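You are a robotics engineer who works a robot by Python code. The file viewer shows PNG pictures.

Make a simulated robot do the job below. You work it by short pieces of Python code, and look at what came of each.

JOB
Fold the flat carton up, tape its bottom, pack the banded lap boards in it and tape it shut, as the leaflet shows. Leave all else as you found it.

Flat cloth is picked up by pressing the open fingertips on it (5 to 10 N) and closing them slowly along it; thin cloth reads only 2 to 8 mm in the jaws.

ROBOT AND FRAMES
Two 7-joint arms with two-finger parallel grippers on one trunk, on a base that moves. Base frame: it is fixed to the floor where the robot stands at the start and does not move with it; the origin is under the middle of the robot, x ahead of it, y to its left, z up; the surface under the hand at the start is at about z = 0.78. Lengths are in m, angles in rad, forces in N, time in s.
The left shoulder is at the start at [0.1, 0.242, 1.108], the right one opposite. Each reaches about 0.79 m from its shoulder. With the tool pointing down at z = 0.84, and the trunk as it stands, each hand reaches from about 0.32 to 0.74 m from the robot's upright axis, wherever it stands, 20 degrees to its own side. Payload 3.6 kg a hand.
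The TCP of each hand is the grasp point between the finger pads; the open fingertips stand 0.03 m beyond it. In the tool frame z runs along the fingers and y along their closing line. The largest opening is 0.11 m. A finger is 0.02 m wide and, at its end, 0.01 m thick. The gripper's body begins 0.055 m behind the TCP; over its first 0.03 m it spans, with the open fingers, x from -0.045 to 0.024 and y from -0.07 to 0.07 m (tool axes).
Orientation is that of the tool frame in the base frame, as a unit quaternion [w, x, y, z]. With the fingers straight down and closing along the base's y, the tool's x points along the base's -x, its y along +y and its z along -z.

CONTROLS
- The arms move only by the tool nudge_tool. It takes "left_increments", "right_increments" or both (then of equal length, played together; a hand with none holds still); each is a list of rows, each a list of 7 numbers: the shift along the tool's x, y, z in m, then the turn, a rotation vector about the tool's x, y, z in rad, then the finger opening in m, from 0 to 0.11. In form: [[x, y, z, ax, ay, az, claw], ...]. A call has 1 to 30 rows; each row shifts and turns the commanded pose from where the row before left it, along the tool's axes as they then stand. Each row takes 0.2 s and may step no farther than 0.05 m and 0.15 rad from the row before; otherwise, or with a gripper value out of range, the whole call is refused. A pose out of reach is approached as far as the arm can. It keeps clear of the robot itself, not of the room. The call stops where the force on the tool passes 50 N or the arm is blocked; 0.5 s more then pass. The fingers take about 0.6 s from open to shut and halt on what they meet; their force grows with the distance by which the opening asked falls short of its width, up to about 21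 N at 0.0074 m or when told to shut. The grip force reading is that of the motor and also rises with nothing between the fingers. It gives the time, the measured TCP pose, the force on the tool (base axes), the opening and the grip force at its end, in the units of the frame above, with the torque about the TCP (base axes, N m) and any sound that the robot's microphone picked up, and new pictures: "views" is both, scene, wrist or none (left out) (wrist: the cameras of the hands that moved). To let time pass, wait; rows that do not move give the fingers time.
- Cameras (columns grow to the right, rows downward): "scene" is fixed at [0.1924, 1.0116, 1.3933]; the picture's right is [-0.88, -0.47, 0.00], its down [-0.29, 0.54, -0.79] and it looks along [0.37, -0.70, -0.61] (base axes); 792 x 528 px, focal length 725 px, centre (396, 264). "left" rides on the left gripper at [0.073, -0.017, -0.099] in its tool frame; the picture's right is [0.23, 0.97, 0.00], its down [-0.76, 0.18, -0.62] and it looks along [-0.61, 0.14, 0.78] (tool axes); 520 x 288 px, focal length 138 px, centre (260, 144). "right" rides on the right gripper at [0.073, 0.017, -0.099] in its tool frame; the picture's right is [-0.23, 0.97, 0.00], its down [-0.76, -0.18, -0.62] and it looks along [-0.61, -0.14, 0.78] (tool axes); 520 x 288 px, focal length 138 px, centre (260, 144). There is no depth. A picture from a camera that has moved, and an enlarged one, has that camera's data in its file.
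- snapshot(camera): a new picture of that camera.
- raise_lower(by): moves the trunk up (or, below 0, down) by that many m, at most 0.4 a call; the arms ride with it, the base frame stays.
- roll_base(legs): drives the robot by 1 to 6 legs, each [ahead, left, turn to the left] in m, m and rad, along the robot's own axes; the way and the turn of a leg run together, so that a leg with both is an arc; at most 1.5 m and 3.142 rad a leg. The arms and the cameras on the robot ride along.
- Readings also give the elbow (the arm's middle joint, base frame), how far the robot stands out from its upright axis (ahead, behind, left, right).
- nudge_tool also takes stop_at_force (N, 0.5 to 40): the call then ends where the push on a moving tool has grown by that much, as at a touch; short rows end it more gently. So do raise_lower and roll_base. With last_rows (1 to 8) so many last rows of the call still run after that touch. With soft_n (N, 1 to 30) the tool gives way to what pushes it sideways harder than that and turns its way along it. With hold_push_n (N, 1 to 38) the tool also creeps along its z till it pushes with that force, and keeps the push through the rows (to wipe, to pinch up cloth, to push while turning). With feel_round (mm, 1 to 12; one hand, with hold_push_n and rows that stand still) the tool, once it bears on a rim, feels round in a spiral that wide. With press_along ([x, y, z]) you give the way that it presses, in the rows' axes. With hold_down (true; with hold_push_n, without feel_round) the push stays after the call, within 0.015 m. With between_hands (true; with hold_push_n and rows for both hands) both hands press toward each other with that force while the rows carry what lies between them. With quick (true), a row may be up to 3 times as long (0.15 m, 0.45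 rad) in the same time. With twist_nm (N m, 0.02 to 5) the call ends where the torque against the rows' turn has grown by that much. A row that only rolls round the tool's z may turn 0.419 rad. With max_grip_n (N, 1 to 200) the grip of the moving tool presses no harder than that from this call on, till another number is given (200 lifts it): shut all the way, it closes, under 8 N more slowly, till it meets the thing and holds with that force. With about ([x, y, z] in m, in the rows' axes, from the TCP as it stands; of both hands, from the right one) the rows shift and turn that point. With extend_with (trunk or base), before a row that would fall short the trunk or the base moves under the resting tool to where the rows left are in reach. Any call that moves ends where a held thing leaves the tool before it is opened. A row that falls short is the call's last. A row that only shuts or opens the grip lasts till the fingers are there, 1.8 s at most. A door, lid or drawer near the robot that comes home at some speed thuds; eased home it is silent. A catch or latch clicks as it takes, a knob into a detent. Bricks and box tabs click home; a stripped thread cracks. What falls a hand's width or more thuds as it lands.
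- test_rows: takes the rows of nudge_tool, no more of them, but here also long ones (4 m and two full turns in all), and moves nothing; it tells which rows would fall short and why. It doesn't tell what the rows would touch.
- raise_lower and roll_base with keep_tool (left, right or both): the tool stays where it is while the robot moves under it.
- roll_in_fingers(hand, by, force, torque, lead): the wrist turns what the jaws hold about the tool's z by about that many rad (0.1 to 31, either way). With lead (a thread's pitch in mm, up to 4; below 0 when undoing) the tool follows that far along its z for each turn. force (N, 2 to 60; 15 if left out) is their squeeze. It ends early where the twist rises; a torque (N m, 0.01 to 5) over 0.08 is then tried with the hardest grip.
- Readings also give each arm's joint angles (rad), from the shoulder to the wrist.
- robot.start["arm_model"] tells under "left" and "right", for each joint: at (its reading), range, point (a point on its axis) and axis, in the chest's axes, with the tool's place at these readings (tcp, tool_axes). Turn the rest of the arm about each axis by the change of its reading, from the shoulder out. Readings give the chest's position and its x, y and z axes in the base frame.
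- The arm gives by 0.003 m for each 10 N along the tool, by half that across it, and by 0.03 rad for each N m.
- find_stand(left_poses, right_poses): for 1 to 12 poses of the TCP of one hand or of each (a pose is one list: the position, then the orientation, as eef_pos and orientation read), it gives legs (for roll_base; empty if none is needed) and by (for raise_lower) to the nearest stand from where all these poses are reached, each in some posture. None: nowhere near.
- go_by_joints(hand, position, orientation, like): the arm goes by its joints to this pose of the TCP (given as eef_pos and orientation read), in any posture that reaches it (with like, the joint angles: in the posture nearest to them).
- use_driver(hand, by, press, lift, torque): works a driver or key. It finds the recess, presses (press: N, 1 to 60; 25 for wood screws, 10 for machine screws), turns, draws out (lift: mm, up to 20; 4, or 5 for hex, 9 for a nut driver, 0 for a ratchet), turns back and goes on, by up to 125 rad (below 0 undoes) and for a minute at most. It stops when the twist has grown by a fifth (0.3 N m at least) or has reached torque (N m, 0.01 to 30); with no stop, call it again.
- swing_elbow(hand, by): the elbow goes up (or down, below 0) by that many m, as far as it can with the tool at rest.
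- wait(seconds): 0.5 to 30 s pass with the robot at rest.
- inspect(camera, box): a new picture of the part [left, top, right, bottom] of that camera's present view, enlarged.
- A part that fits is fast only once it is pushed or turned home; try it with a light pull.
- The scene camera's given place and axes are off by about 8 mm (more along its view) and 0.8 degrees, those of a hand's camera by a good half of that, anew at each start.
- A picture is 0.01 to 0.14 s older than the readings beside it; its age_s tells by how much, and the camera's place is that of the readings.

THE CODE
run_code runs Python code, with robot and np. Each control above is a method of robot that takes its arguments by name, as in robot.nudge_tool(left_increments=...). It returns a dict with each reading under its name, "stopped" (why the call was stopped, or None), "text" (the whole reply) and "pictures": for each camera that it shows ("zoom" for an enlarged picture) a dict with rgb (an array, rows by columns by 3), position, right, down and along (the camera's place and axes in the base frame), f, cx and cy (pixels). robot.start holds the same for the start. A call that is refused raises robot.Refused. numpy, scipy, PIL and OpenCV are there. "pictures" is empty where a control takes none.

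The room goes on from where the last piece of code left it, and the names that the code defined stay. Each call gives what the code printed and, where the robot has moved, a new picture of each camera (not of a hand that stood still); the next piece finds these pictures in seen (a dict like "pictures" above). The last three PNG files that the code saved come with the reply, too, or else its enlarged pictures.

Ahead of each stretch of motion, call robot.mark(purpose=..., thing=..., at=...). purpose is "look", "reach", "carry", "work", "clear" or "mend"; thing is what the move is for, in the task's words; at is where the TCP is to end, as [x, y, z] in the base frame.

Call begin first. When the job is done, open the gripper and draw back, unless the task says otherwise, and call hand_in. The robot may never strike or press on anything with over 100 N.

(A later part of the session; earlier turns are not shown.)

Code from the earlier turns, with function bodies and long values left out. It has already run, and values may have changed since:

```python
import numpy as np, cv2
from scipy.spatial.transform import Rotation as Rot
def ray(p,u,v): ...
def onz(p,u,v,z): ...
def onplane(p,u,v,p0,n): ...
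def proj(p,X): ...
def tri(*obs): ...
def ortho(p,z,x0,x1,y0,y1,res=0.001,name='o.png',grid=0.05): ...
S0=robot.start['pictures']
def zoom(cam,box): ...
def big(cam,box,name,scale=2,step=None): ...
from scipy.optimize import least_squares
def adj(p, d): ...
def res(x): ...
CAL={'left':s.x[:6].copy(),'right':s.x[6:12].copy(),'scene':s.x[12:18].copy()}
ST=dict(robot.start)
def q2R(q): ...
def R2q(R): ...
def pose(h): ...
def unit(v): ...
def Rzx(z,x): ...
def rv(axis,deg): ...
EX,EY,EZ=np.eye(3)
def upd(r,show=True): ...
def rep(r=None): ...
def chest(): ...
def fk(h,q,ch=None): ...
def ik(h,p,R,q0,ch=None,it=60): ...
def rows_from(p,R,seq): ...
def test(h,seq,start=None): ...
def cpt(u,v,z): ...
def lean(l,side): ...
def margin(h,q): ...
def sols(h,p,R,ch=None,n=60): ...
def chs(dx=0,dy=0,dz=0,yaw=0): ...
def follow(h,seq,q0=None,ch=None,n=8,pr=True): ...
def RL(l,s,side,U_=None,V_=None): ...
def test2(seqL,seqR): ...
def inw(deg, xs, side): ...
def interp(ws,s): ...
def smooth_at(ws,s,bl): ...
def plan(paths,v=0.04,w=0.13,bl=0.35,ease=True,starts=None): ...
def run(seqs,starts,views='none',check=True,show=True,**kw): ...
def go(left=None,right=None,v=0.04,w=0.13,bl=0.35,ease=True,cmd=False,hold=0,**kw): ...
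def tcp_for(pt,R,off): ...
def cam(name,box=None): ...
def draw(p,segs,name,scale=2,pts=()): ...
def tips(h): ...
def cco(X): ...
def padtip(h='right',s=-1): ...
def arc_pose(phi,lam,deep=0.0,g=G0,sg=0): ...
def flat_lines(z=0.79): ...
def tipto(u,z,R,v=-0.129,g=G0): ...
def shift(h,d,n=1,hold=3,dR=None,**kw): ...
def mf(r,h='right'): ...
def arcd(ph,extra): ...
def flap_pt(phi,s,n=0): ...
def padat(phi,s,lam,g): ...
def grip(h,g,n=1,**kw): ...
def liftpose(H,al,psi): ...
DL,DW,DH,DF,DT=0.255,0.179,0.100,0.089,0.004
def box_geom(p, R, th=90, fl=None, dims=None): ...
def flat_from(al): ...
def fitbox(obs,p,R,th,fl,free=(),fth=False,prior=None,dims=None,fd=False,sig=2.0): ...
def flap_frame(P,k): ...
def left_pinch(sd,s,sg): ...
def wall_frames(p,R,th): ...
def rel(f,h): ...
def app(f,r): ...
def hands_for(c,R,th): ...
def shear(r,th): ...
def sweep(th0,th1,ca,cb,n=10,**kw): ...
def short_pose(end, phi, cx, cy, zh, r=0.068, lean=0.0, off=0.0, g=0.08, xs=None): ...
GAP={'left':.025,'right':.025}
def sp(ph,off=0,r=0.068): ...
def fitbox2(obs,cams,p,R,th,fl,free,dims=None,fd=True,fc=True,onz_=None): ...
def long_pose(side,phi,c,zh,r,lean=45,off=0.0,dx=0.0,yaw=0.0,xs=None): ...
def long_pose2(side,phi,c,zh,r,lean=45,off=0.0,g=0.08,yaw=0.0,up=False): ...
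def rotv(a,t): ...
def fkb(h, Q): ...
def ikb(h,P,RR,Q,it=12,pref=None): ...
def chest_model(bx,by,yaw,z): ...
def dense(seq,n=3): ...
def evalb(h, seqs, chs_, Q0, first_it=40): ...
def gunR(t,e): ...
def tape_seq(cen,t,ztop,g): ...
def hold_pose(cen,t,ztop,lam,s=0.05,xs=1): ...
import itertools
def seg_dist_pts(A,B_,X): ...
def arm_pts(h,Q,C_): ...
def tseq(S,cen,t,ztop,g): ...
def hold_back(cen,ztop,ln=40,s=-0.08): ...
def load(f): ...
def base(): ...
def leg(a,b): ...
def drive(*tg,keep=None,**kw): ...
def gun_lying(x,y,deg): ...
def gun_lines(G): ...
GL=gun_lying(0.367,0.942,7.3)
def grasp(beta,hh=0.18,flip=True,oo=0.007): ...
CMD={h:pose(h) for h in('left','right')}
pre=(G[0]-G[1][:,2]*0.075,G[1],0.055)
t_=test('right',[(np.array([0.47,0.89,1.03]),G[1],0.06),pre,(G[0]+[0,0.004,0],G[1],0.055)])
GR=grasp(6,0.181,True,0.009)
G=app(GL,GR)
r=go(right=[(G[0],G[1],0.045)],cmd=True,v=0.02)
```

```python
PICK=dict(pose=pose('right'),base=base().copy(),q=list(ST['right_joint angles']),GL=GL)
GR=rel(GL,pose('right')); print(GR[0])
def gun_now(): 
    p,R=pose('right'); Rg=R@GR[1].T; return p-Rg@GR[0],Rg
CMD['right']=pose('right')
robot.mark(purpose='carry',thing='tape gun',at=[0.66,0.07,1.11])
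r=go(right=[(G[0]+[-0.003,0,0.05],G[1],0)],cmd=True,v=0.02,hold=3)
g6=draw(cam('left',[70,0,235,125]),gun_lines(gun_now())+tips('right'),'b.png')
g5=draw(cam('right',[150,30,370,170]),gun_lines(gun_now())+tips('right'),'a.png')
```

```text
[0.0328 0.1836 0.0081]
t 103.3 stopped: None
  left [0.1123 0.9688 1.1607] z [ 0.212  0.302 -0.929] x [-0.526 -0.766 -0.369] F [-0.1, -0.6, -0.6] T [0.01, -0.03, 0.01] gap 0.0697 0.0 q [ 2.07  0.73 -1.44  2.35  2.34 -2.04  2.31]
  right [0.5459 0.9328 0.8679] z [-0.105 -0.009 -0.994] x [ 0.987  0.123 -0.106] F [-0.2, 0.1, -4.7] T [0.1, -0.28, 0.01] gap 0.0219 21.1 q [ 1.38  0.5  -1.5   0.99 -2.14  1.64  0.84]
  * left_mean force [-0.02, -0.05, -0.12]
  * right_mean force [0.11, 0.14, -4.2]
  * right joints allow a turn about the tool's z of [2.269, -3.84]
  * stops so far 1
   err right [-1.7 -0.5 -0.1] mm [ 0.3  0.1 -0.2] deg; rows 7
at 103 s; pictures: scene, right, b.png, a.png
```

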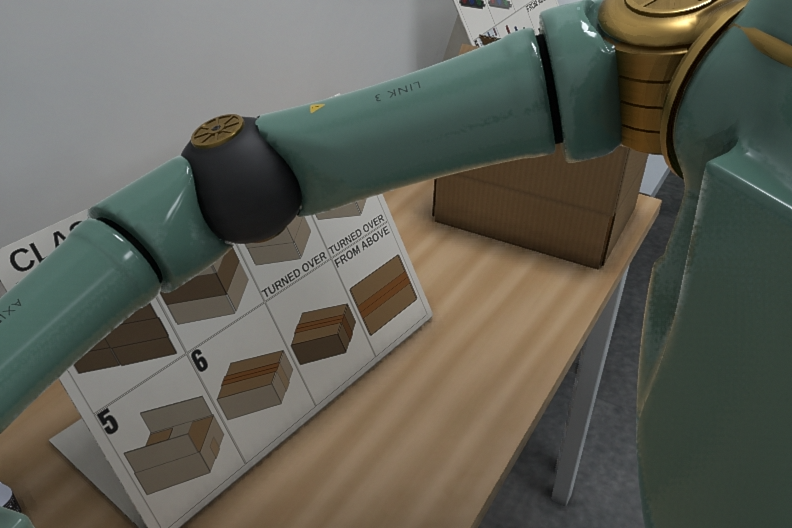

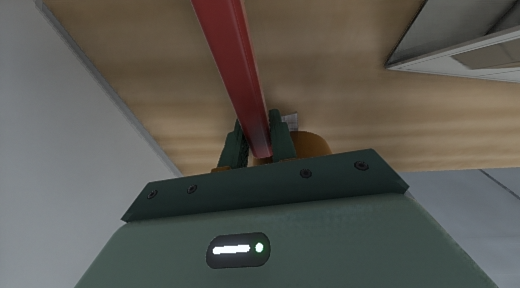

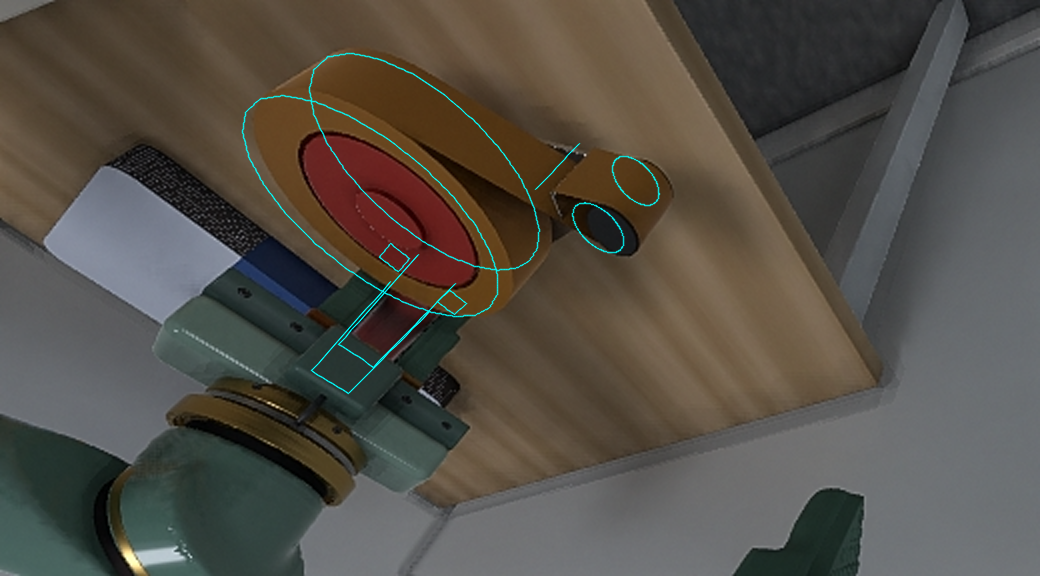

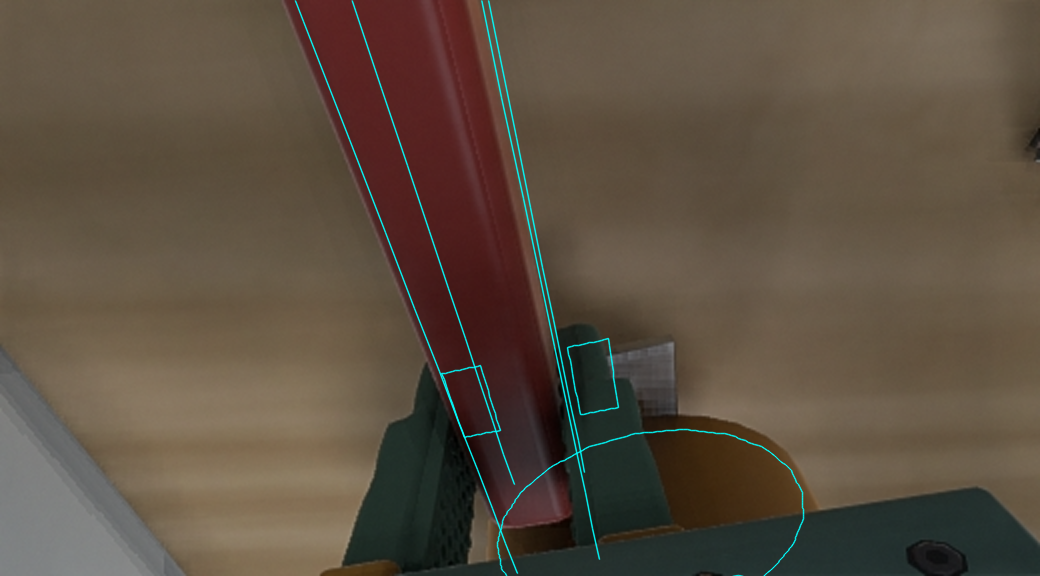

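```python
def rb(p,R=None):  # robot frame -> base frame
    b=base(); Rz=rv(EZ,np.degrees(b[2])); return np.array([b[0],b[1],0])+Rz@np.array(p),(None if R is None else Rz@R)
pc,_=rb([0.40,-0.16,1.15]); Rc=rv(EZ,6)@G[1]
r=go(right=[(np.array([0.52,0.915,1.0]),G[1],0),(pc,Rc,0)],cmd=True,v=0.03); print(ST['right_elbow'])
cen=(0.4585,0.077); t=-EX
S1=[(-0.16,0.05,93),(-0.146,-0.055,93),(-0.14,0.008,93),(0.03,0.0125,92)]
cand=list(itertools.product((0.02,0,-0.03),(-0.05,0,0.05,0.1),(5,12,20,28),(1.21,))); C_=[chest_model(*x) for x in cand]; N=len(cand)
mL,e,b,QL=evalb('left',[[hold_pose(cen,t,1.04,12,0.08),hold_pose(cen,t,0.976,12,0.08)]]*N,C_,np.tile([1.6,0.6,-1.4,1.7,2.2,-2,1.8],(N,1))); okA=np.where((e<0.002)&(b>0.22),mL,0)
m,e,b,QQ=evalb('right',[dense(tseq(S1,cen,t,0.976,GR))]*N,C_,np.tile([1.3,0.5,-1.3,1.4,-1.5,1.2,-1.5],(N,1))); sc_=np.where((e<0.003)&(b>0.24),np.minimum(m,okA),0)
for i in np.argsort(-sc_)[:10]: print(cand[i],round(m[i],2),round(okA[i],2),QQ[i,0].round(1),QL[i,-1].round(1))
```

```text
t 106.7 stopped: None
  left [0.1123 0.9687 1.1607] z [ 0.212  0.302 -0.929] x [-0.526 -0.766 -0.369] F [0.1, -0.3, 0.3] T [0.01, 0.01, -0.02] gap 0.0697 0.1 q [ 2.07  0.73 -1.44  2.35  2.34 -2.04  2.31]
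  right [0.3788 0.8193 1.1505] z [-0.105 -0.016 -0.994] x [ 0.967  0.23  -0.106] F [0.5, 0.2, -4.0] T [0.16, -0.25, -0.01] gap 0.0219 20.9 q [ 1.85  0.76 -1.33  2.   -2.02  2.24  1.25]
  * right joints allow a turn about the tool's z of [2.094, -4.363]
  * stops so far 1
   err right [-0.3 -0.3  0.5] mm [0.5 0.2 0. ] deg; rows 14
[0.5532, 0.592, 1.2544]
(-0.03, 0, 12, 1.21) 0.61 0.58 [ 1.5  0.3 -1.   0.7 -1.1  1.4 -1.6] [ 1.6  0.2 -1.5  1.9  1.9 -2.   2.1]
(-0.03, -0.05, 20, 1.21) 0.53 0.62 [ 1.5  0.5 -0.9  0.9 -1.2  1.2 -1.4] [ 1.6  0.2 -1.5  1.9  1.9 -2.   1.9]
(-0.03, 0.05, 12, 1.21) 0.57 0.49 [ 1.5  0.4 -1.   0.8 -1.1  1.4 -1.6] [ 1.6  0.1 -1.6  1.8  1.9 -1.9  2.1]
(-0.03, 0, 20, 1.21) 0.47 0.48 [ 1.4  0.6 -0.9  1.  -1.1  1.2 -1.4] [ 1.6  0.1 -1.5  1.8  1.9 -1.9  2. ]
(0, 0.1, 5, 1.21) 0.55 0.47 [ 1.5  0.4 -1.   0.8 -1.1  1.5 -1.6] [ 1.7  0.1 -1.6  1.9  2.  -1.9  2.4]
(0, 0, 12, 1.21) 0.49 0.47 [ 1.5  0.4 -0.9  1.  -1.2  1.2 -1.4] [ 1.6  0.3 -1.6  2.   1.9 -2.   2.2]
(0, 0.05, 5, 1.21) 0.57 0.47 [ 1.5  0.3 -1.   0.8 -1.1  1.4 -1.6] [ 1.7  0.2 -1.6  2.   1.9 -1.9  2.4]
(0.02, 0.1, 5, 1.21) 0.46 0.46 [ 1.5  0.5 -0.9  1.  -1.1  1.4 -1.5] [ 1.7  0.1 -1.6  2.   2.  -1.9  2.5]
(0, 0.05, 12, 1.21) 0.45 0.5 [ 1.4  0.5 -0.9  1.  -1.1  1.3 -1.5] [ 1.6  0.1 -1.6  1.9  1.9 -1.9  2.3]
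(-0.03, -0.05, 12, 1.21) 0.44 0.5 [ 1.6  0.1 -1.   0.5 -1.2  1.3 -1.7] [ 1.6  0.4 -1.5  2.   1.9 -2.   2. ]
at 107 s; pictures: scene, right
```

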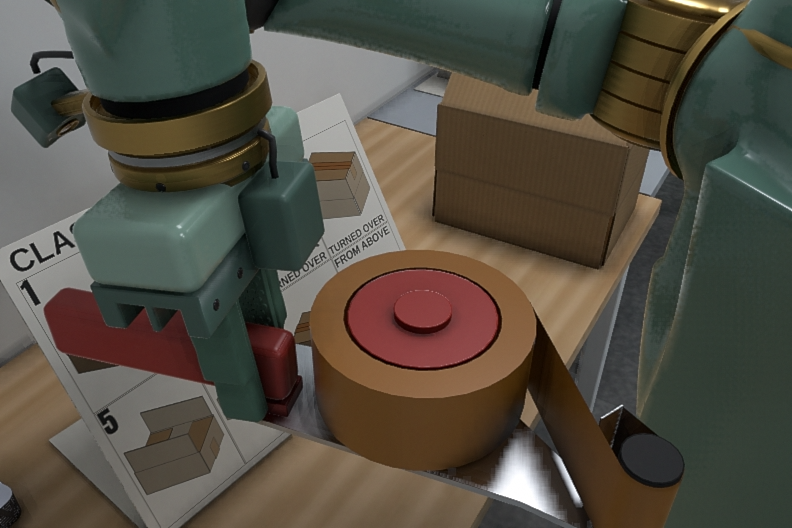

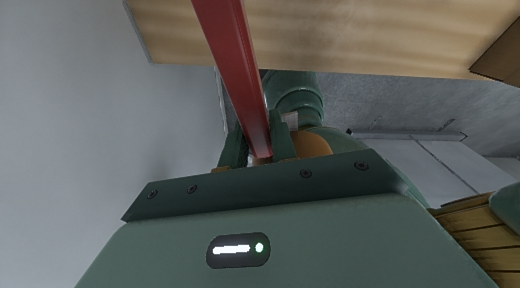

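```python
MOUNT={}
for h in('left','right'):
    p0=np.array(robot.start[h+'_eef_pos']); R0=q2R(robot.start[h+'_orientation']); c_=S0[h]
    MOUNT[h]=(np.array([0.0732,0.017*(1 if h=='right' else -1),-0.099]),R0.T@np.stack([c_['right'],c_['down'],c_['along']],1))
    print(h,R0.T@(c_['position']-p0))
def refresh(*hs):
    for h in hs or('left','right'):
        c_=robot.snapshot(camera=h)['pictures'][h]; Rc_=np.stack([c_['right'],c_['down'],c_['along']],1); R=Rot.from_matrix(Rc_@MOUNT[h][1].T).as_matrix()
        p=c_['position']-R@MOUNT[h][0]; print(h,'pose moved by',((p-pose(h)[0])*1000).round(1))
refresh()
gs=draw(cam('scene'),gun_lines(gun_now())+tips('right'),'a.png',1.5)
gl=draw(cam('left',[0,0,200,200]),gun_lines(gun_now())+tips('right'),'b.png')
```

```text
left [ 0.0754 -0.0175 -0.0997]
right [ 0.0737  0.0185 -0.0979]
left pose moved by [-1.2 -0.2  0.5]
right pose moved by [0.5 0.8 0.5]
at 107 s; pictures: a.png, b.png
```

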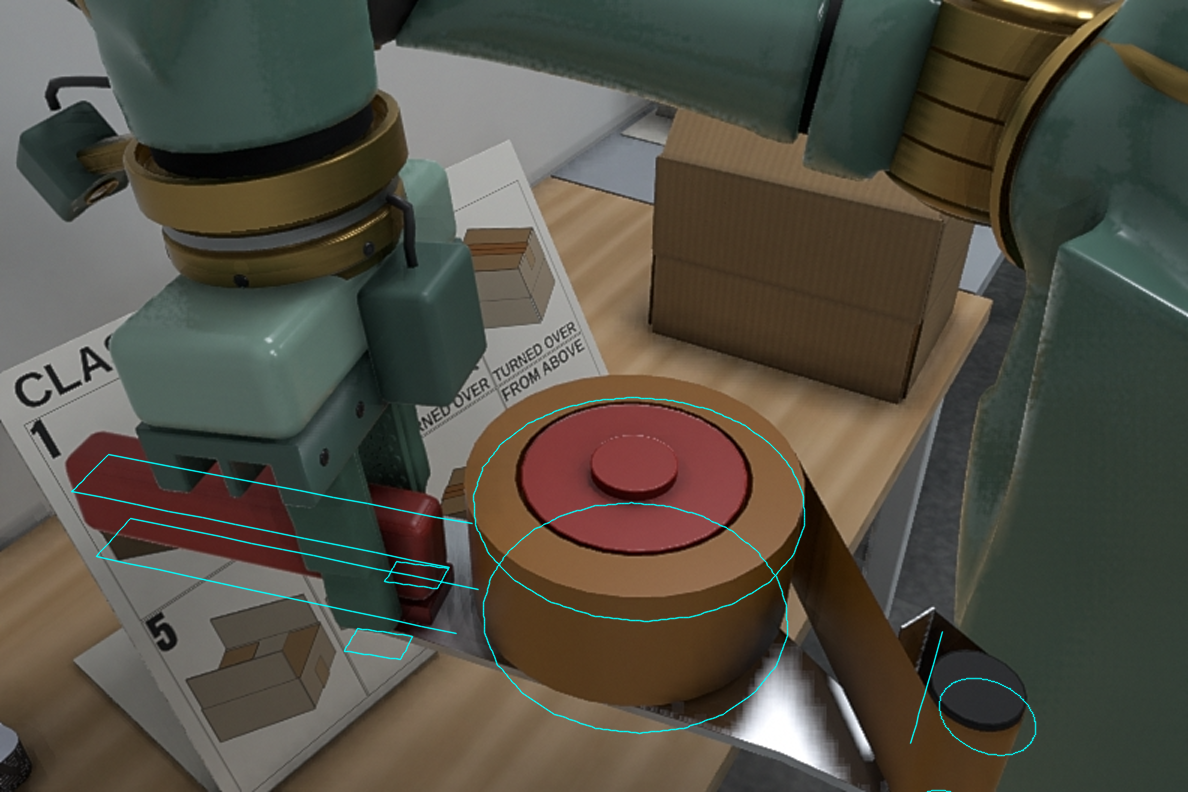

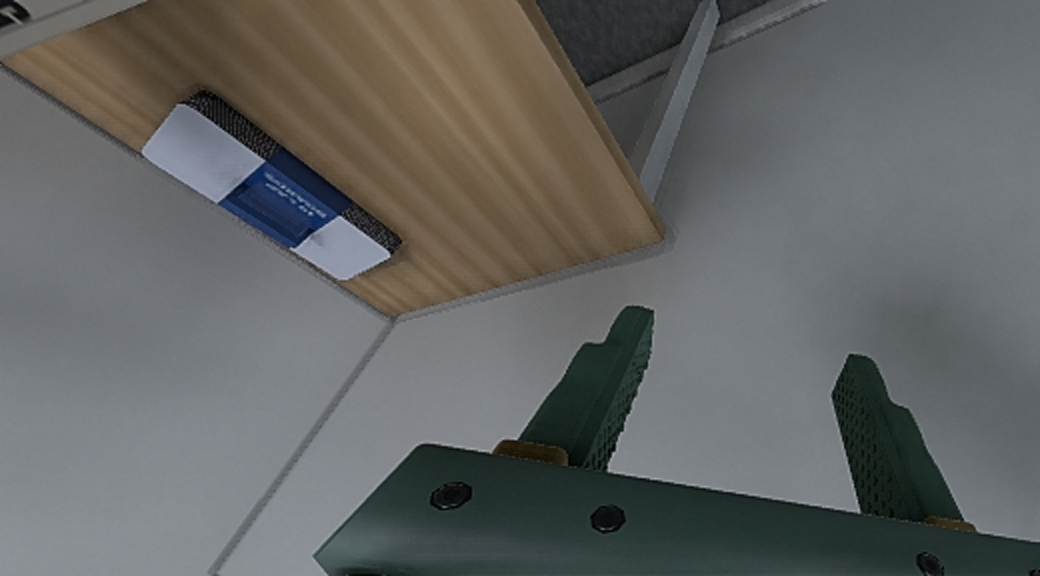

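```python
raw=S0['scene']; old=adj(raw,CAL['scene'])
Xb=np.array([[x,y,z] for x in(0.33,0.59) for y in(-0.01,0.17) for z in(0.78,1.0)]); Xn=np.array([gun_now()[0],pose('right')[0],gun_now()[0]+gun_now()[1]@[0.058,0.1045,0.025]])
f=lambda d: np.r_[(proj(adj(raw,d),Xb)-proj(old,Xb)).ravel(),(proj(adj(raw,d),Xn)-proj(old,Xn)-np.array([-7,-24])/1.5).ravel(),d[:3]/0.02,d[3:]/0.01]
s=least_squares(f,CAL['scene']); print(CAL['scene'],s.x,np.abs(s.fun).max()); CAL['scene']=s.x
r=drive((-0.005,0.27,14),(-0.02,0.02,12)); print(ST['left_elbow'],ST['right_elbow'])
```

```text
[ 0.0135 -0.003  -0.0063 -0.0037 -0.0096  0.002 ] [ 0.0222 -0.0046 -0.0113 -0.0011  0.0007  0.0032] 1.1108716600055548
t 111.4 stopped: None
  left [0.3172 0.2362 1.1603] z [ 0.361  0.081 -0.929] x [-0.907 -0.201 -0.37 ] F [0.5, 0.4, 0.2] T [0.01, 0.02, 0.02] gap 0.0697 0.1 q [ 2.07  0.73 -1.44  2.35  2.34 -2.04  2.31]
  right [ 0.4094 -0.0528  1.1513] z [-0.093  0.056 -0.994] x [ 0.863 -0.493 -0.108] F [-0.3, 0.0, -3.7] T [-0.01, -0.29, -0.05] gap 0.0219 20.7 q [ 1.86  0.76 -1.33  2.   -2.02  2.24  1.25]
  * stops so far 1
base [-0.013   0.0194] 12.8
[0.1805, 0.5031, 1.3056] [0.3801, -0.3358, 1.2546]
at 111 s; pictures: scene, right, left
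```

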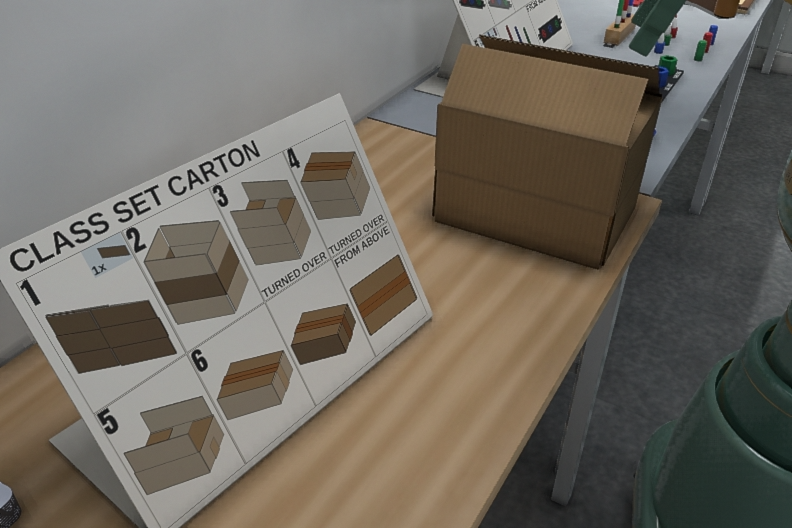

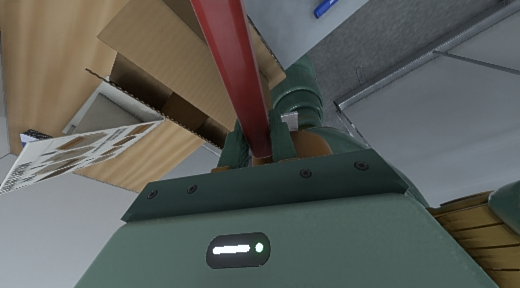

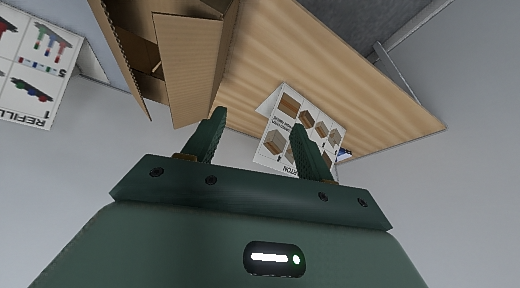

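```python
def gpts(G): return np.concatenate([np.array(s) for s in gun_lines(G)])
def gun_path(Gs,n=4):
    ws=[(g[0],g[1],0) for g in Gs]; return [interp(ws,s)[:2] for s in np.linspace(0,len(ws)-1,(len(ws)-1)*n+1)[1:]]
def hands_of(Gs): return [(*app(g,GR),0.0) for g in Gs]
G0_=gun_now(); Gh=(np.array([0.63,0.077,1.06]),gunR(t,93)); print(G0_[0],np.degrees(Rot.from_matrix(Gh[1]@G0_[1].T).magnitude()))
mid=interp([(*G0_,0),(*Gh,0)],0.5); mid2=interp([(*G0_,0),(*Gh,0)],0.8)
Gs=gun_path([G0_,(np.array([0.41,-0.065,1.085]),mid[1]),(np.array([0.575,0.02,1.085]),mid2[1]),Gh],3)
for g in Gs:
    X=gpts(g); inb=(X[:,0]>0.3)&(X[:,0]<0.605)&(X[:,1]>-0.03)&(X[:,1]<0.18); print(app(g,GR)[0].round(3),app(g,GR)[1][:,2].round(2),'min z over box',X[inb,2].min().round(3) if inb.any() else None,'min x',X[:,0].min().round(3))
ws=hands_of(Gs); test('right',ws); follow('right',ws,n=3);
```

```text
[0.266  0.0666 1.1448] 136.4269629878902
[ 0.479 -0.06   1.155] [ 0.13  0.22 -0.97] min z over box 1.097 min x 0.297
[ 0.531 -0.068  1.169] [ 0.29  0.42 -0.86] min z over box 1.078 min x 0.342
[ 0.566 -0.083  1.186] [ 0.35  0.63 -0.69] min z over box None min x 0.389
[ 0.605 -0.043  1.208] [ 0.35  0.74 -0.57] min z over box 1.062 min x 0.444
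[ 0.64  -0.007  1.228] [ 0.3   0.84 -0.45] min z over box 1.065 min x 0.5
[0.671 0.023 1.245] [ 0.23  0.92 -0.32] min z over box 1.068 min x 0.557
[0.672 0.041 1.246] [ 0.16  0.96 -0.24] min z over box 1.061 min x 0.577
[0.672 0.056 1.245] [ 0.08  0.98 -0.17] min z over box 1.059 min x 0.598
[0.672 0.069 1.242] [-0.    0.99 -0.1 ] min z over box None min x 0.618
right every row is in reach
   [ 1.83  0.85 -1.31  1.94 -2.09  2.    0.93] err 0.000 elbow [ 0.369 -0.362  1.247]
   [ 1.73  0.94 -1.21  1.9  -2.06  1.69  0.64] err 0.000 elbow [ 0.354 -0.387  1.227]
   [ 1.59  1.04 -1.08  1.84 -1.88  1.38  0.29] err 0.000 elbow [ 0.334 -0.412  1.204]
   [ 1.56  0.9  -1.04  1.65 -1.79  1.25  0.05] err 0.000 elbow [ 0.361 -0.377  1.197]
   [ 1.55  0.75 -0.98  1.43 -1.66  1.18 -0.28] err 0.000 elbow [ 0.383 -0.338  1.19 ]
   [ 1.55  0.58 -0.92  1.14 -1.52  1.2  -0.7 ] err 0.000 elbow [ 0.402 -0.29   1.188]
   [ 1.53  0.51 -0.86  1.05 -1.44  1.22 -0.94] err 0.000 elbow [ 0.407 -0.269  1.181]
   [ 1.52  0.44 -0.82  0.93 -1.37  1.29 -1.21] err 0.000 elbow [ 0.41  -0.247  1.177]
   [ 1.53  0.35 -0.8   0.76 -1.32  1.41 -1.5 ] err 0.000 elbow [ 0.413 -0.221  1.181]
at 111 s; pictures: scene
```

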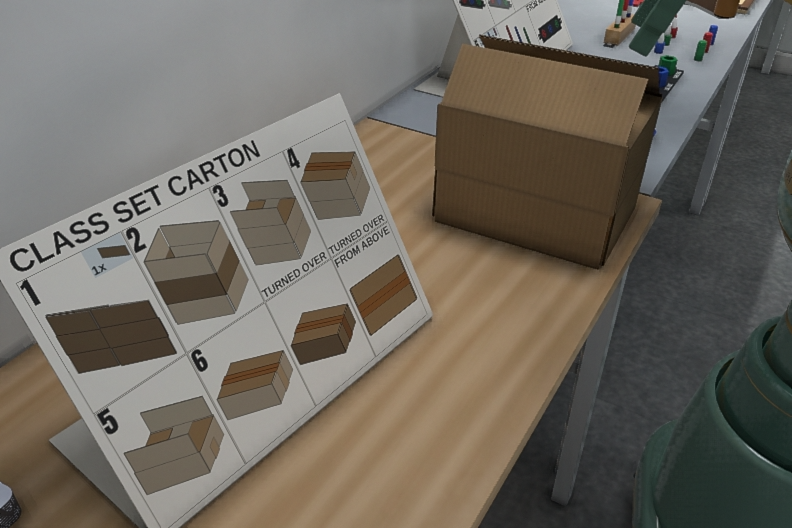

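```python
RHo=hold_pose(cen,t,0.976,12,0.08)[1]
pl,Rl=CMD['left']; tgt=np.array([0.368,0.077,1.095])
Lw=[interp([(pl,Rl,0.07),(tgt,RHo,0.08)],s) for s in(0,0.02,0.1,0.25,0.45,0.65,0.82,0.95,1.0)]
robot.mark(purpose='carry',thing='tape gun',at=list(map(float,ws[-1][0])))
r=go(left=Lw,right=ws,cmd=True,v=0.035,w=0.12,bl=0.4,hold=2)
Bp=np.array([0.4585,0.077-0.0895,0.921]); P_,sg_=box_geom(Bp,np.eye(3),90,{'CB+':43,'AD+':43,'DC+':88,'BA+':88})
zl=draw(cam('left',[80,0,420,200]),gun_lines(gun_now())+sg_+tips('left'),'b.png')
zs=draw(cam('scene',[340,0,720,280]),gun_lines(gun_now())+sg_,'a.png',1.5)
```

```text
t 116.8 stopped: None
  left [0.3676 0.0794 1.0974] z [ 0.211 -0.002 -0.978] x [-0.978  0.002 -0.211] F [0.4, -0.6, 0.0] T [0.03, 0.0, 0.01] gap 0.0798 0.0 q [ 1.85  0.18 -1.49  1.94  2.18 -1.96  2.18]
  right [0.6719 0.0697 1.241 ] z [-0.008  0.995 -0.103] x [0.049 0.103 0.993] F [0.0, -0.9, -4.4] T [-0.06, 0.07, -0.05] gap 0.0219 21.0 q [ 1.52  0.36 -0.8   0.78 -1.32  1.4  -1.5 ]
  * left_mean force [0.04, -0.44, -0.39]
  * right_mean force [-0.12, -0.36, -4.15]
  * left joints allow a turn about the tool's z of [5.76, -1.92]
  * right joints allow a turn about the tool's z of [4.538, -1.396]
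  * stops so far 1
   err left [-0.4  2.4  2.4] mm [-0.1 -0.2 -0.1] deg; rows 24
   err right [-0.5  0.8 -0.7] mm [-0.1 -0.2  0.2] deg; rows 24
at 117 s; pictures: scene, right, left, b.png, a.png
```

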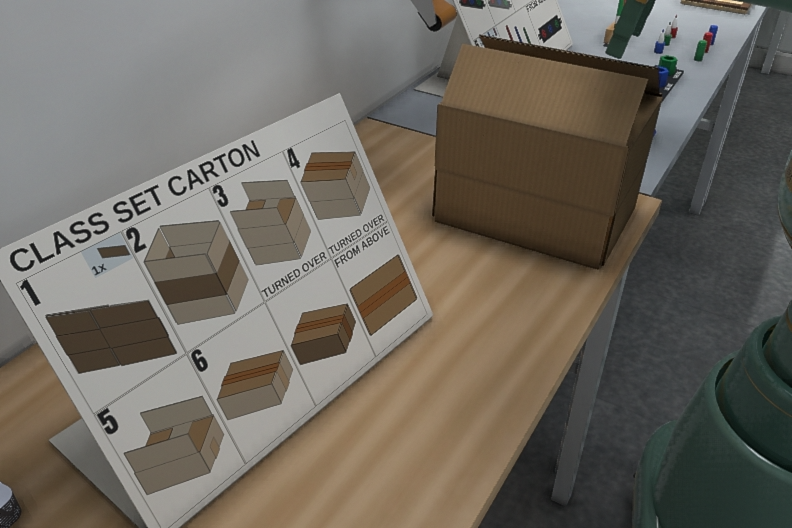

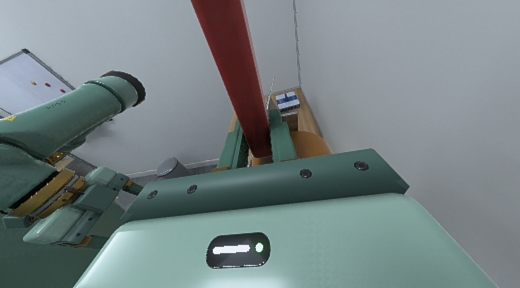

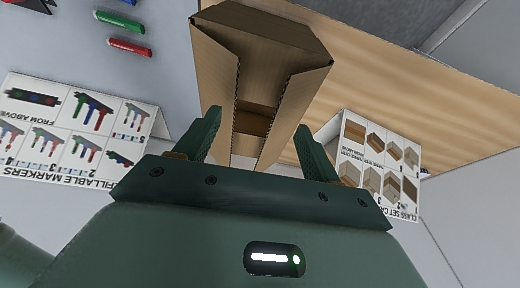

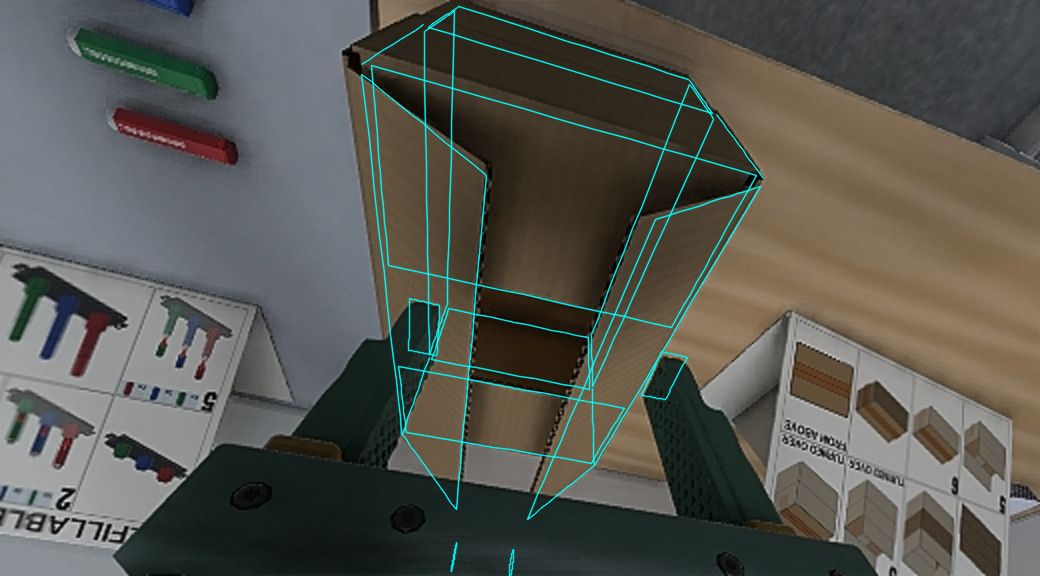

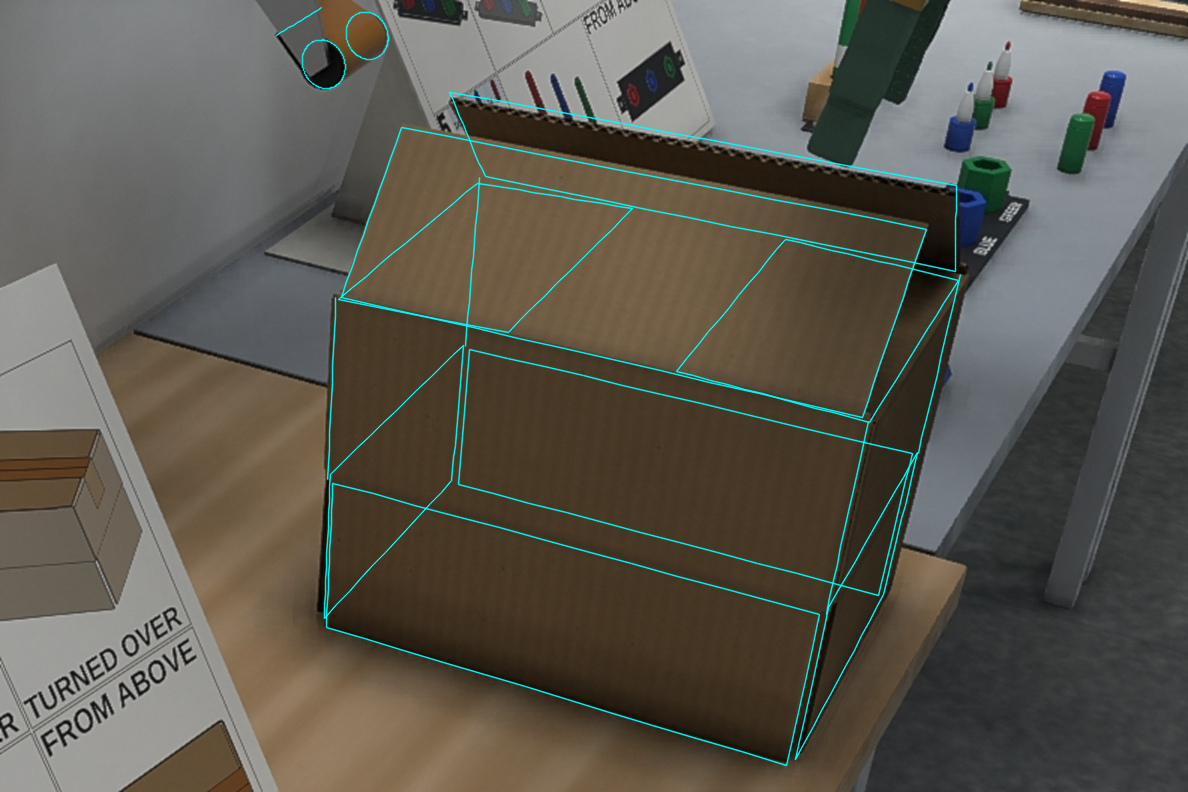

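```python
def straddle(phi,x,y,zh,r=0.072,R=None,off=0):
    a=np.radians(phi); R=RHo if R is None else R
    return (np.array([x,y,zh+r*np.cos(a)+DT*np.sin(a)+0.0012+off])-0.03*R[:,2],R,2*(0.089-r*np.sin(a)+DT*np.cos(a)))
Lw=[straddle(44,0.376,0.0745,0.972,off=0.006)]+[straddle(ph,0.376,0.0745,0.972) for ph in(48,56,65,75,85,89)]
Gs=[(np.array([0.63-0.008*s,0.078,1.06-0.138*s]),gunR(t,93)) for s in np.linspace(0,1,8)[1:]]
robot.mark(purpose='work',thing='long bottom flaps of the carton (hold them shut)',at=list(map(float,Lw[-1][0])))
r=go(left=Lw,right=hands_of(Gs),cmd=True,v=0.014,bl=0,hold=3)
g=GAP['left']
r=upd(robot.nudge_tool(left_increments=[[0,0,0,0,0,0,g]]*5,hold_push_n=12,hold_down=True,views='none'))
P_,sg_=box_geom(Bp,np.eye(3),90,{'CB+':90,'AD+':90,'DC+':88,'BA+':88})
zl=draw(cam('left',[80,0,420,200]),tips('left')+[[[0.33,0.0755,0.976],[0.59,0.0755,0.976]]],'b.png')
zs=draw(cam('scene',[340,0,720,280]),gun_lines(gun_now())+sg_,'a.png',1.5)
```

```text
t 120.6 stopped: None
  left [0.3701 0.0755 1.0106] z [ 0.209 -0.004 -0.978] x [-0.978  0.004 -0.209] F [0.2, -0.2, 6.7] T [-0.01, 0.02, -0.01] gap 0.0343 0.2 q [ 1.66  0.17 -1.58  1.95  1.94 -1.9   2.16]
  right [0.6651 0.07   1.1035] z [-0.005  0.995 -0.101] x [0.049 0.101 0.994] F [0.0, 0.2, -4.0] T [-0.03, 0.05, -0.01] gap 0.0219 20.8 q [ 1.27  0.36 -0.78  0.81 -1.28  1.35 -1.71]
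  * left_mean force [-0.05, -0.65, 7.58]
  * right_mean force [0.28, -0.02, -4.15]
  * left joints allow a turn about the tool's z of [5.585, -0.873]
  * right joints allow a turn about the tool's z of [4.887, -1.222]
  * stops so far 1
   err left [0.3 1.  2.8] mm [-0.2 -0.1 -0.3] deg; rows 16
   err right [ 0.7  0.1 -0.2] mm [-0.  -0.3  0.1] deg; rows 16
t 121.9 stopped: None
  left [0.3695 0.0758 1.0082] z [ 0.205 -0.    -0.979] x [-0.979  0.002 -0.205] F [-1.6, -0.4, 8.0] T [-0.01, 0.06, -0.03] gap 0.0332 0.1 q [ 1.66  0.17 -1.59  1.94  1.92 -1.89  2.16]
  right [0.6649 0.0703 1.1036] z [-0.001  0.995 -0.101] x [0.049 0.101 0.994] F [-1.1, -0.2, -3.9] T [-0.02, 0.07, 0.0] gap 0.0219 20.6 q [ 1.27  0.36 -0.78  0.81 -1.28  1.35 -1.71]
  * left_mean force [-0.31, -0.42, 7.75]
  * left_still pressing with 12
  * right_mean force [0.31, 0.27, -4.23]
  * left joints allow a turn about the tool's z of [5.585, -0.873]
  * stops so far 1
at 122 s; pictures: scene, right, left, b.png, a.png
```

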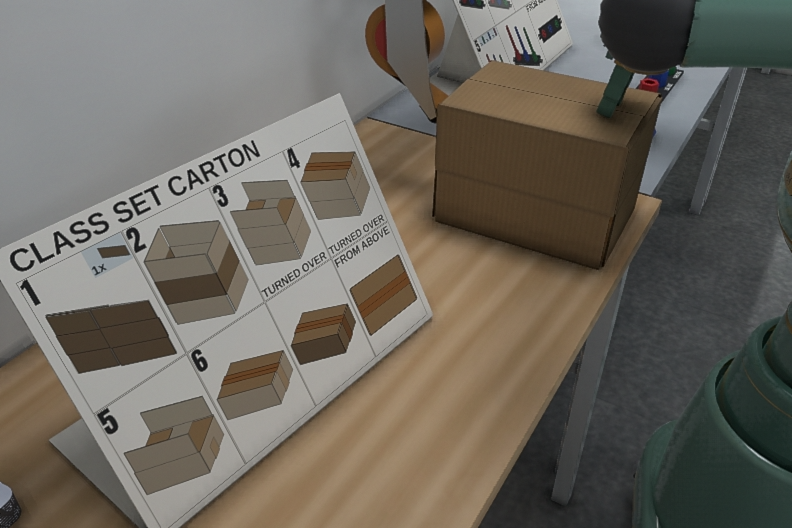

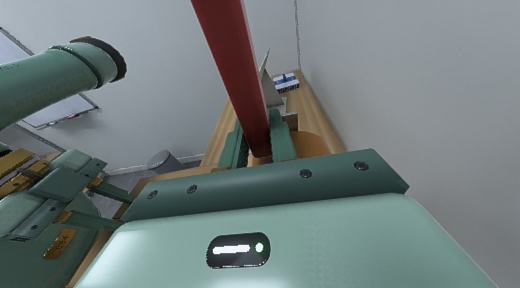

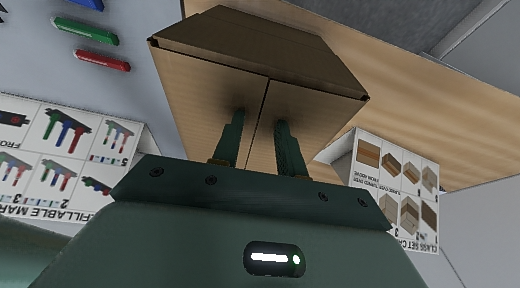

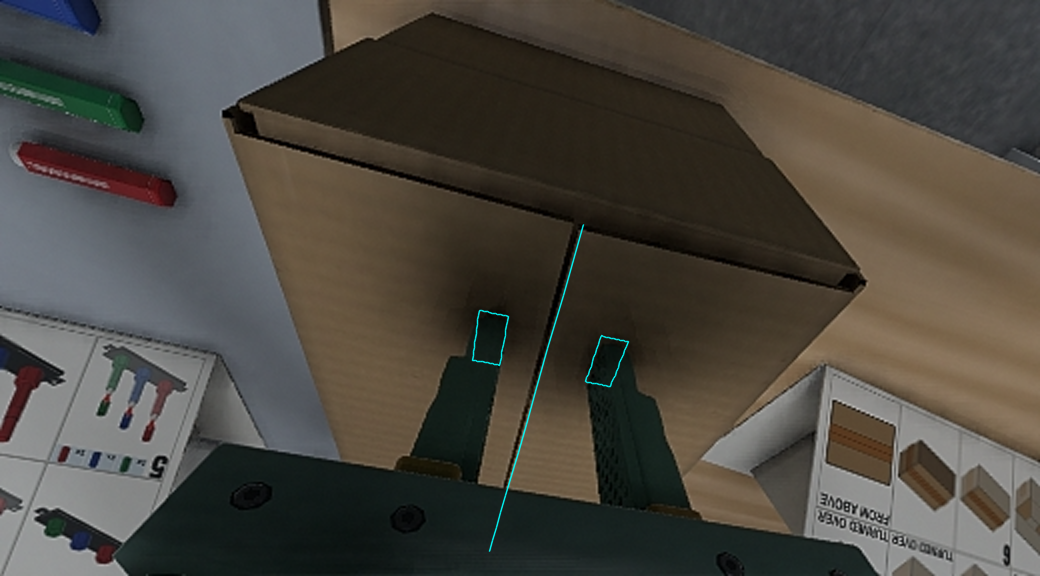

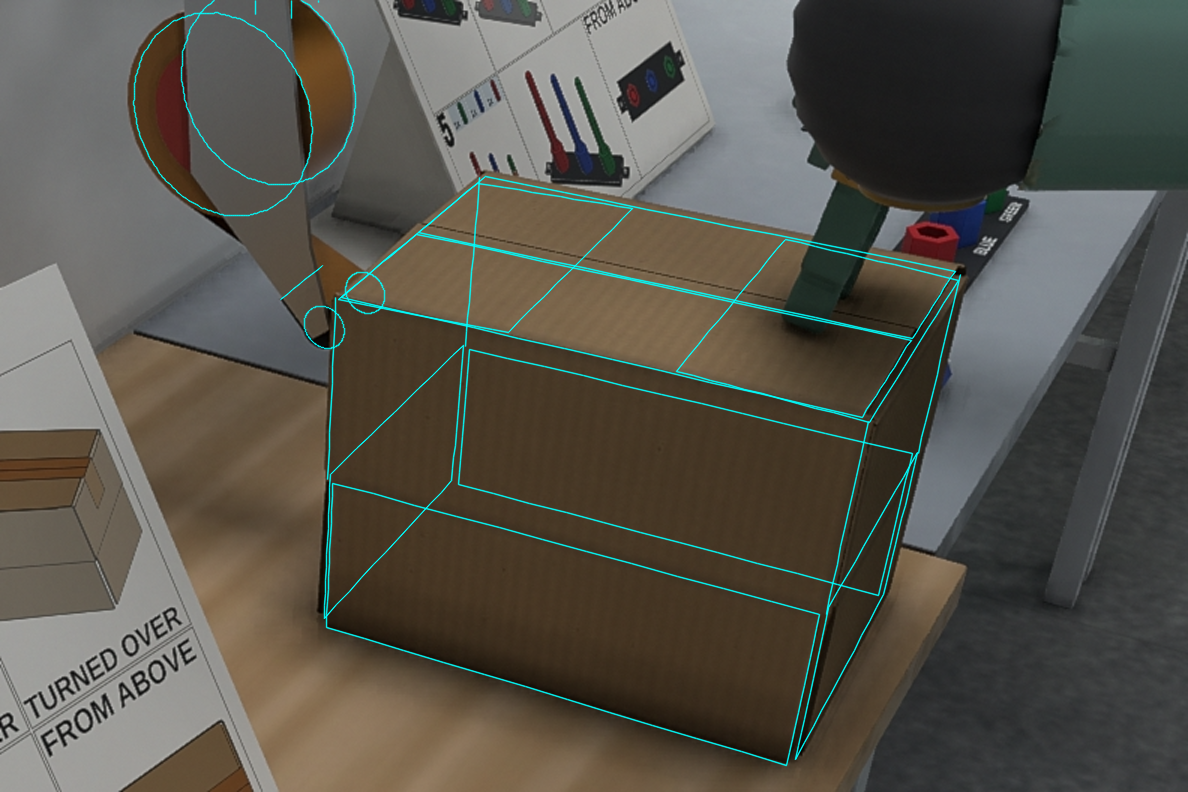

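```python
COM=np.array([0.048,0.118,0.0])
def gstate(r):
    G=gun_now(); p=pose('right')[0]; F=np.array(r.get('right_mean force',r['right_force']))-[0,0,-4.2]
    T=np.array(r['right_ft_torque'])-np.cross(G[0]+G[1]@COM-p,[0,0,-4.2])
    print('t',r['time_s'],r['stopped'],'| roller',G[0].round(4),'e %.1f'%np.degrees(np.arctan2(G[1][2,1],G[1][:,1]@t)),'F',F.round(1),'T',T.round(2),'gap',r['right_finger_gap'],'| left',np.array(r['left_eef_pos']),np.round(r.get('left_mean force',r['left_force']),1),[ (k,v) for k,v in r.items() if 'sound' in k or 'heard' in k or 'micro' in k])
def gmove(S,left=None,v=0.01,hold=3,y=0.0755,**kw):
    Gs=[(np.array([x,y,z]),gunR(t,e)) for x,z,e in S]
    r=go(left=left,right=hands_of(Gs),cmd=True,v=v,w=0.08,bl=0.3,hold=hold,show=False,**kw)
    if r: gstate(r)
    return r
robot.mark(purpose='work',thing='tape (start it on the far end wall)',at=list(map(float,hands_of([(np.array([0.6,0.0755,0.922]),gunR(t,93))])[0][0])))
r=gmove([(0.608,0.922,93),(0.601,0.922,93)],v=0.005)
print(r['text'])
```

```text
t 123.8 None | roller [0.6015 0.0749 0.9223] e 92.7 F [-0.2 -0.   0.3] T [-0.01 -0.02 -0.01] gap 0.0219 | left [0.3706 0.0751 1.0034] [-3.6 -0.2 11.3] []
time_s: 123.8
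left_eef_pos: [0.3706, 0.0751, 1.0034]
left_orientation: [0.102, 0.001, 0.995, 0.0]
left_force: [-4.2, 0.5, 11.3]
left_mean force: [-3.65, -0.22, 11.34]
left_still pressing with: 12
left_ft_torque: [0.03, 0.15, 0.04]
left_finger_gap: 0.0332
left_finger_force: 0.2
left_joint angles: [1.649, 0.169, -1.59, 1.939, 1.918, -1.892, 2.155]
left_elbow: [0.2945, 0.3641, 1.1963]
right_eef_pos: [0.643, 0.0669, 1.1042]
right_orientation: [-0.486, 0.537, 0.512, 0.462]
right_force: [0.6, -0.6, -3.8]
right_mean force: [-0.23, -0.02, -3.92]
right_ft_torque: [-0.04, 0.03, -0.01]
right_finger_gap: 0.0219
right_finger_force: 20.9
right_joint angles: [1.197, 0.429, -0.764, 1.002, -1.274, 1.264, -1.602]
right_elbow: [0.3913, -0.2463, 1.09]
right joints allow a turn about the tool's z of: [5.411, -1.396]
trunk travel left (down, up): [-0.326, 0.437]
robot x, y, heading: [-0.013, 0.0197, 0.223]
stands out: [0.696, 0.315, 0.321, 0.429]
chest position: [0.0296, 0.031, 1.2128]
chest axes: [[0.9678, 0.2183, -0.1254], [-0.22, 0.9755, 0.0], [0.1223, 0.0276, 0.9921]]
stops so far: 1
at 124 s; pictures: scene, right
```

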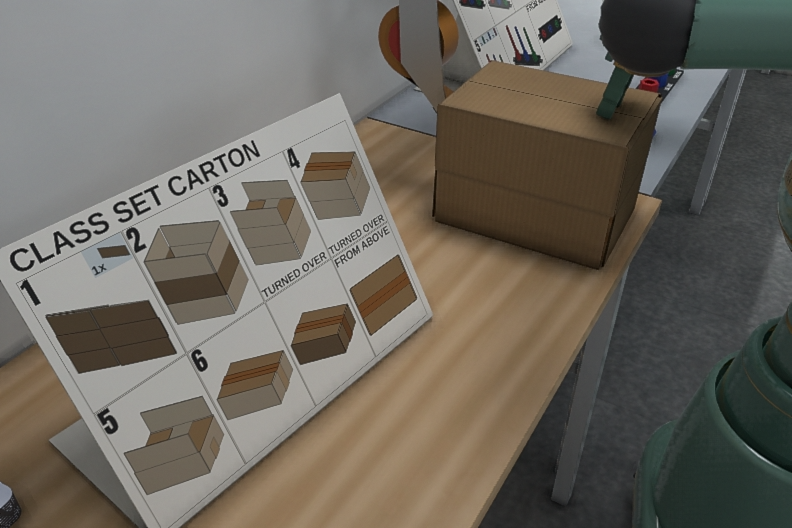

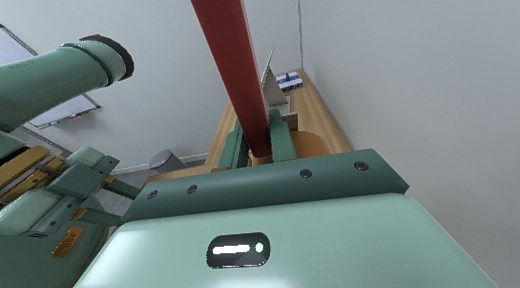

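```python
r=gmove([(0.5955,0.922,93)],v=0.003)
```

```text
t 124.9 None | roller [0.6014 0.0743 0.9205] e 91.8 F [ 3.   0.  -0.2] T [-0.01 -0.55 -0.02] gap 0.0219 | left [0.3706 0.0751 1.0033] [-4.   0.4 11.8] []
at 125 s; pictures: scene, right
```

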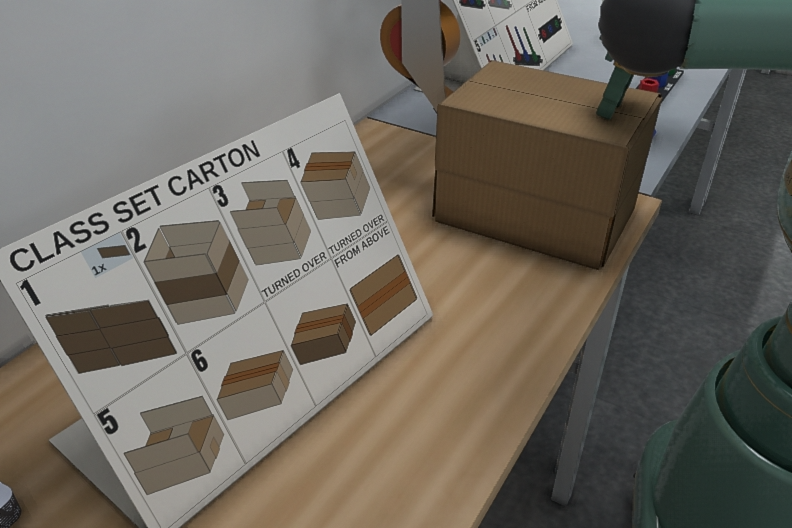

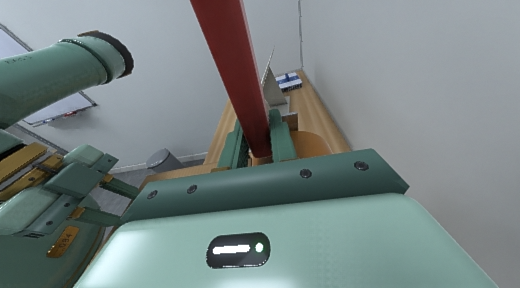

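```python
r=gmove([(0.5925,0.922,93)],v=0.003)
r=gmove([(0.5925,0.942,93)],v=0.005)
zs=draw(cam('scene',[350,0,510,150]),[],'a.png',1.3)
```

```text
t 126.0 None | roller [0.599  0.0756 0.9225] e 91.5 F [ 4.1 -0.2 -0. ] T [-0.03 -0.66 -0.02] gap 0.022 | left [0.3706 0.0751 1.0033] [-4.   0.6 11.6] []
t 127.9 None | roller [0.5981 0.0738 0.9414] e 91.8 F [ 3.1 -0.3 -0. ] T [-0.02 -0.51 -0.01] gap 0.0221 | left [0.3706 0.0751 1.0033] [-3.9  0.2 11.5] []
at 128 s; pictures: scene, right, a.png
```

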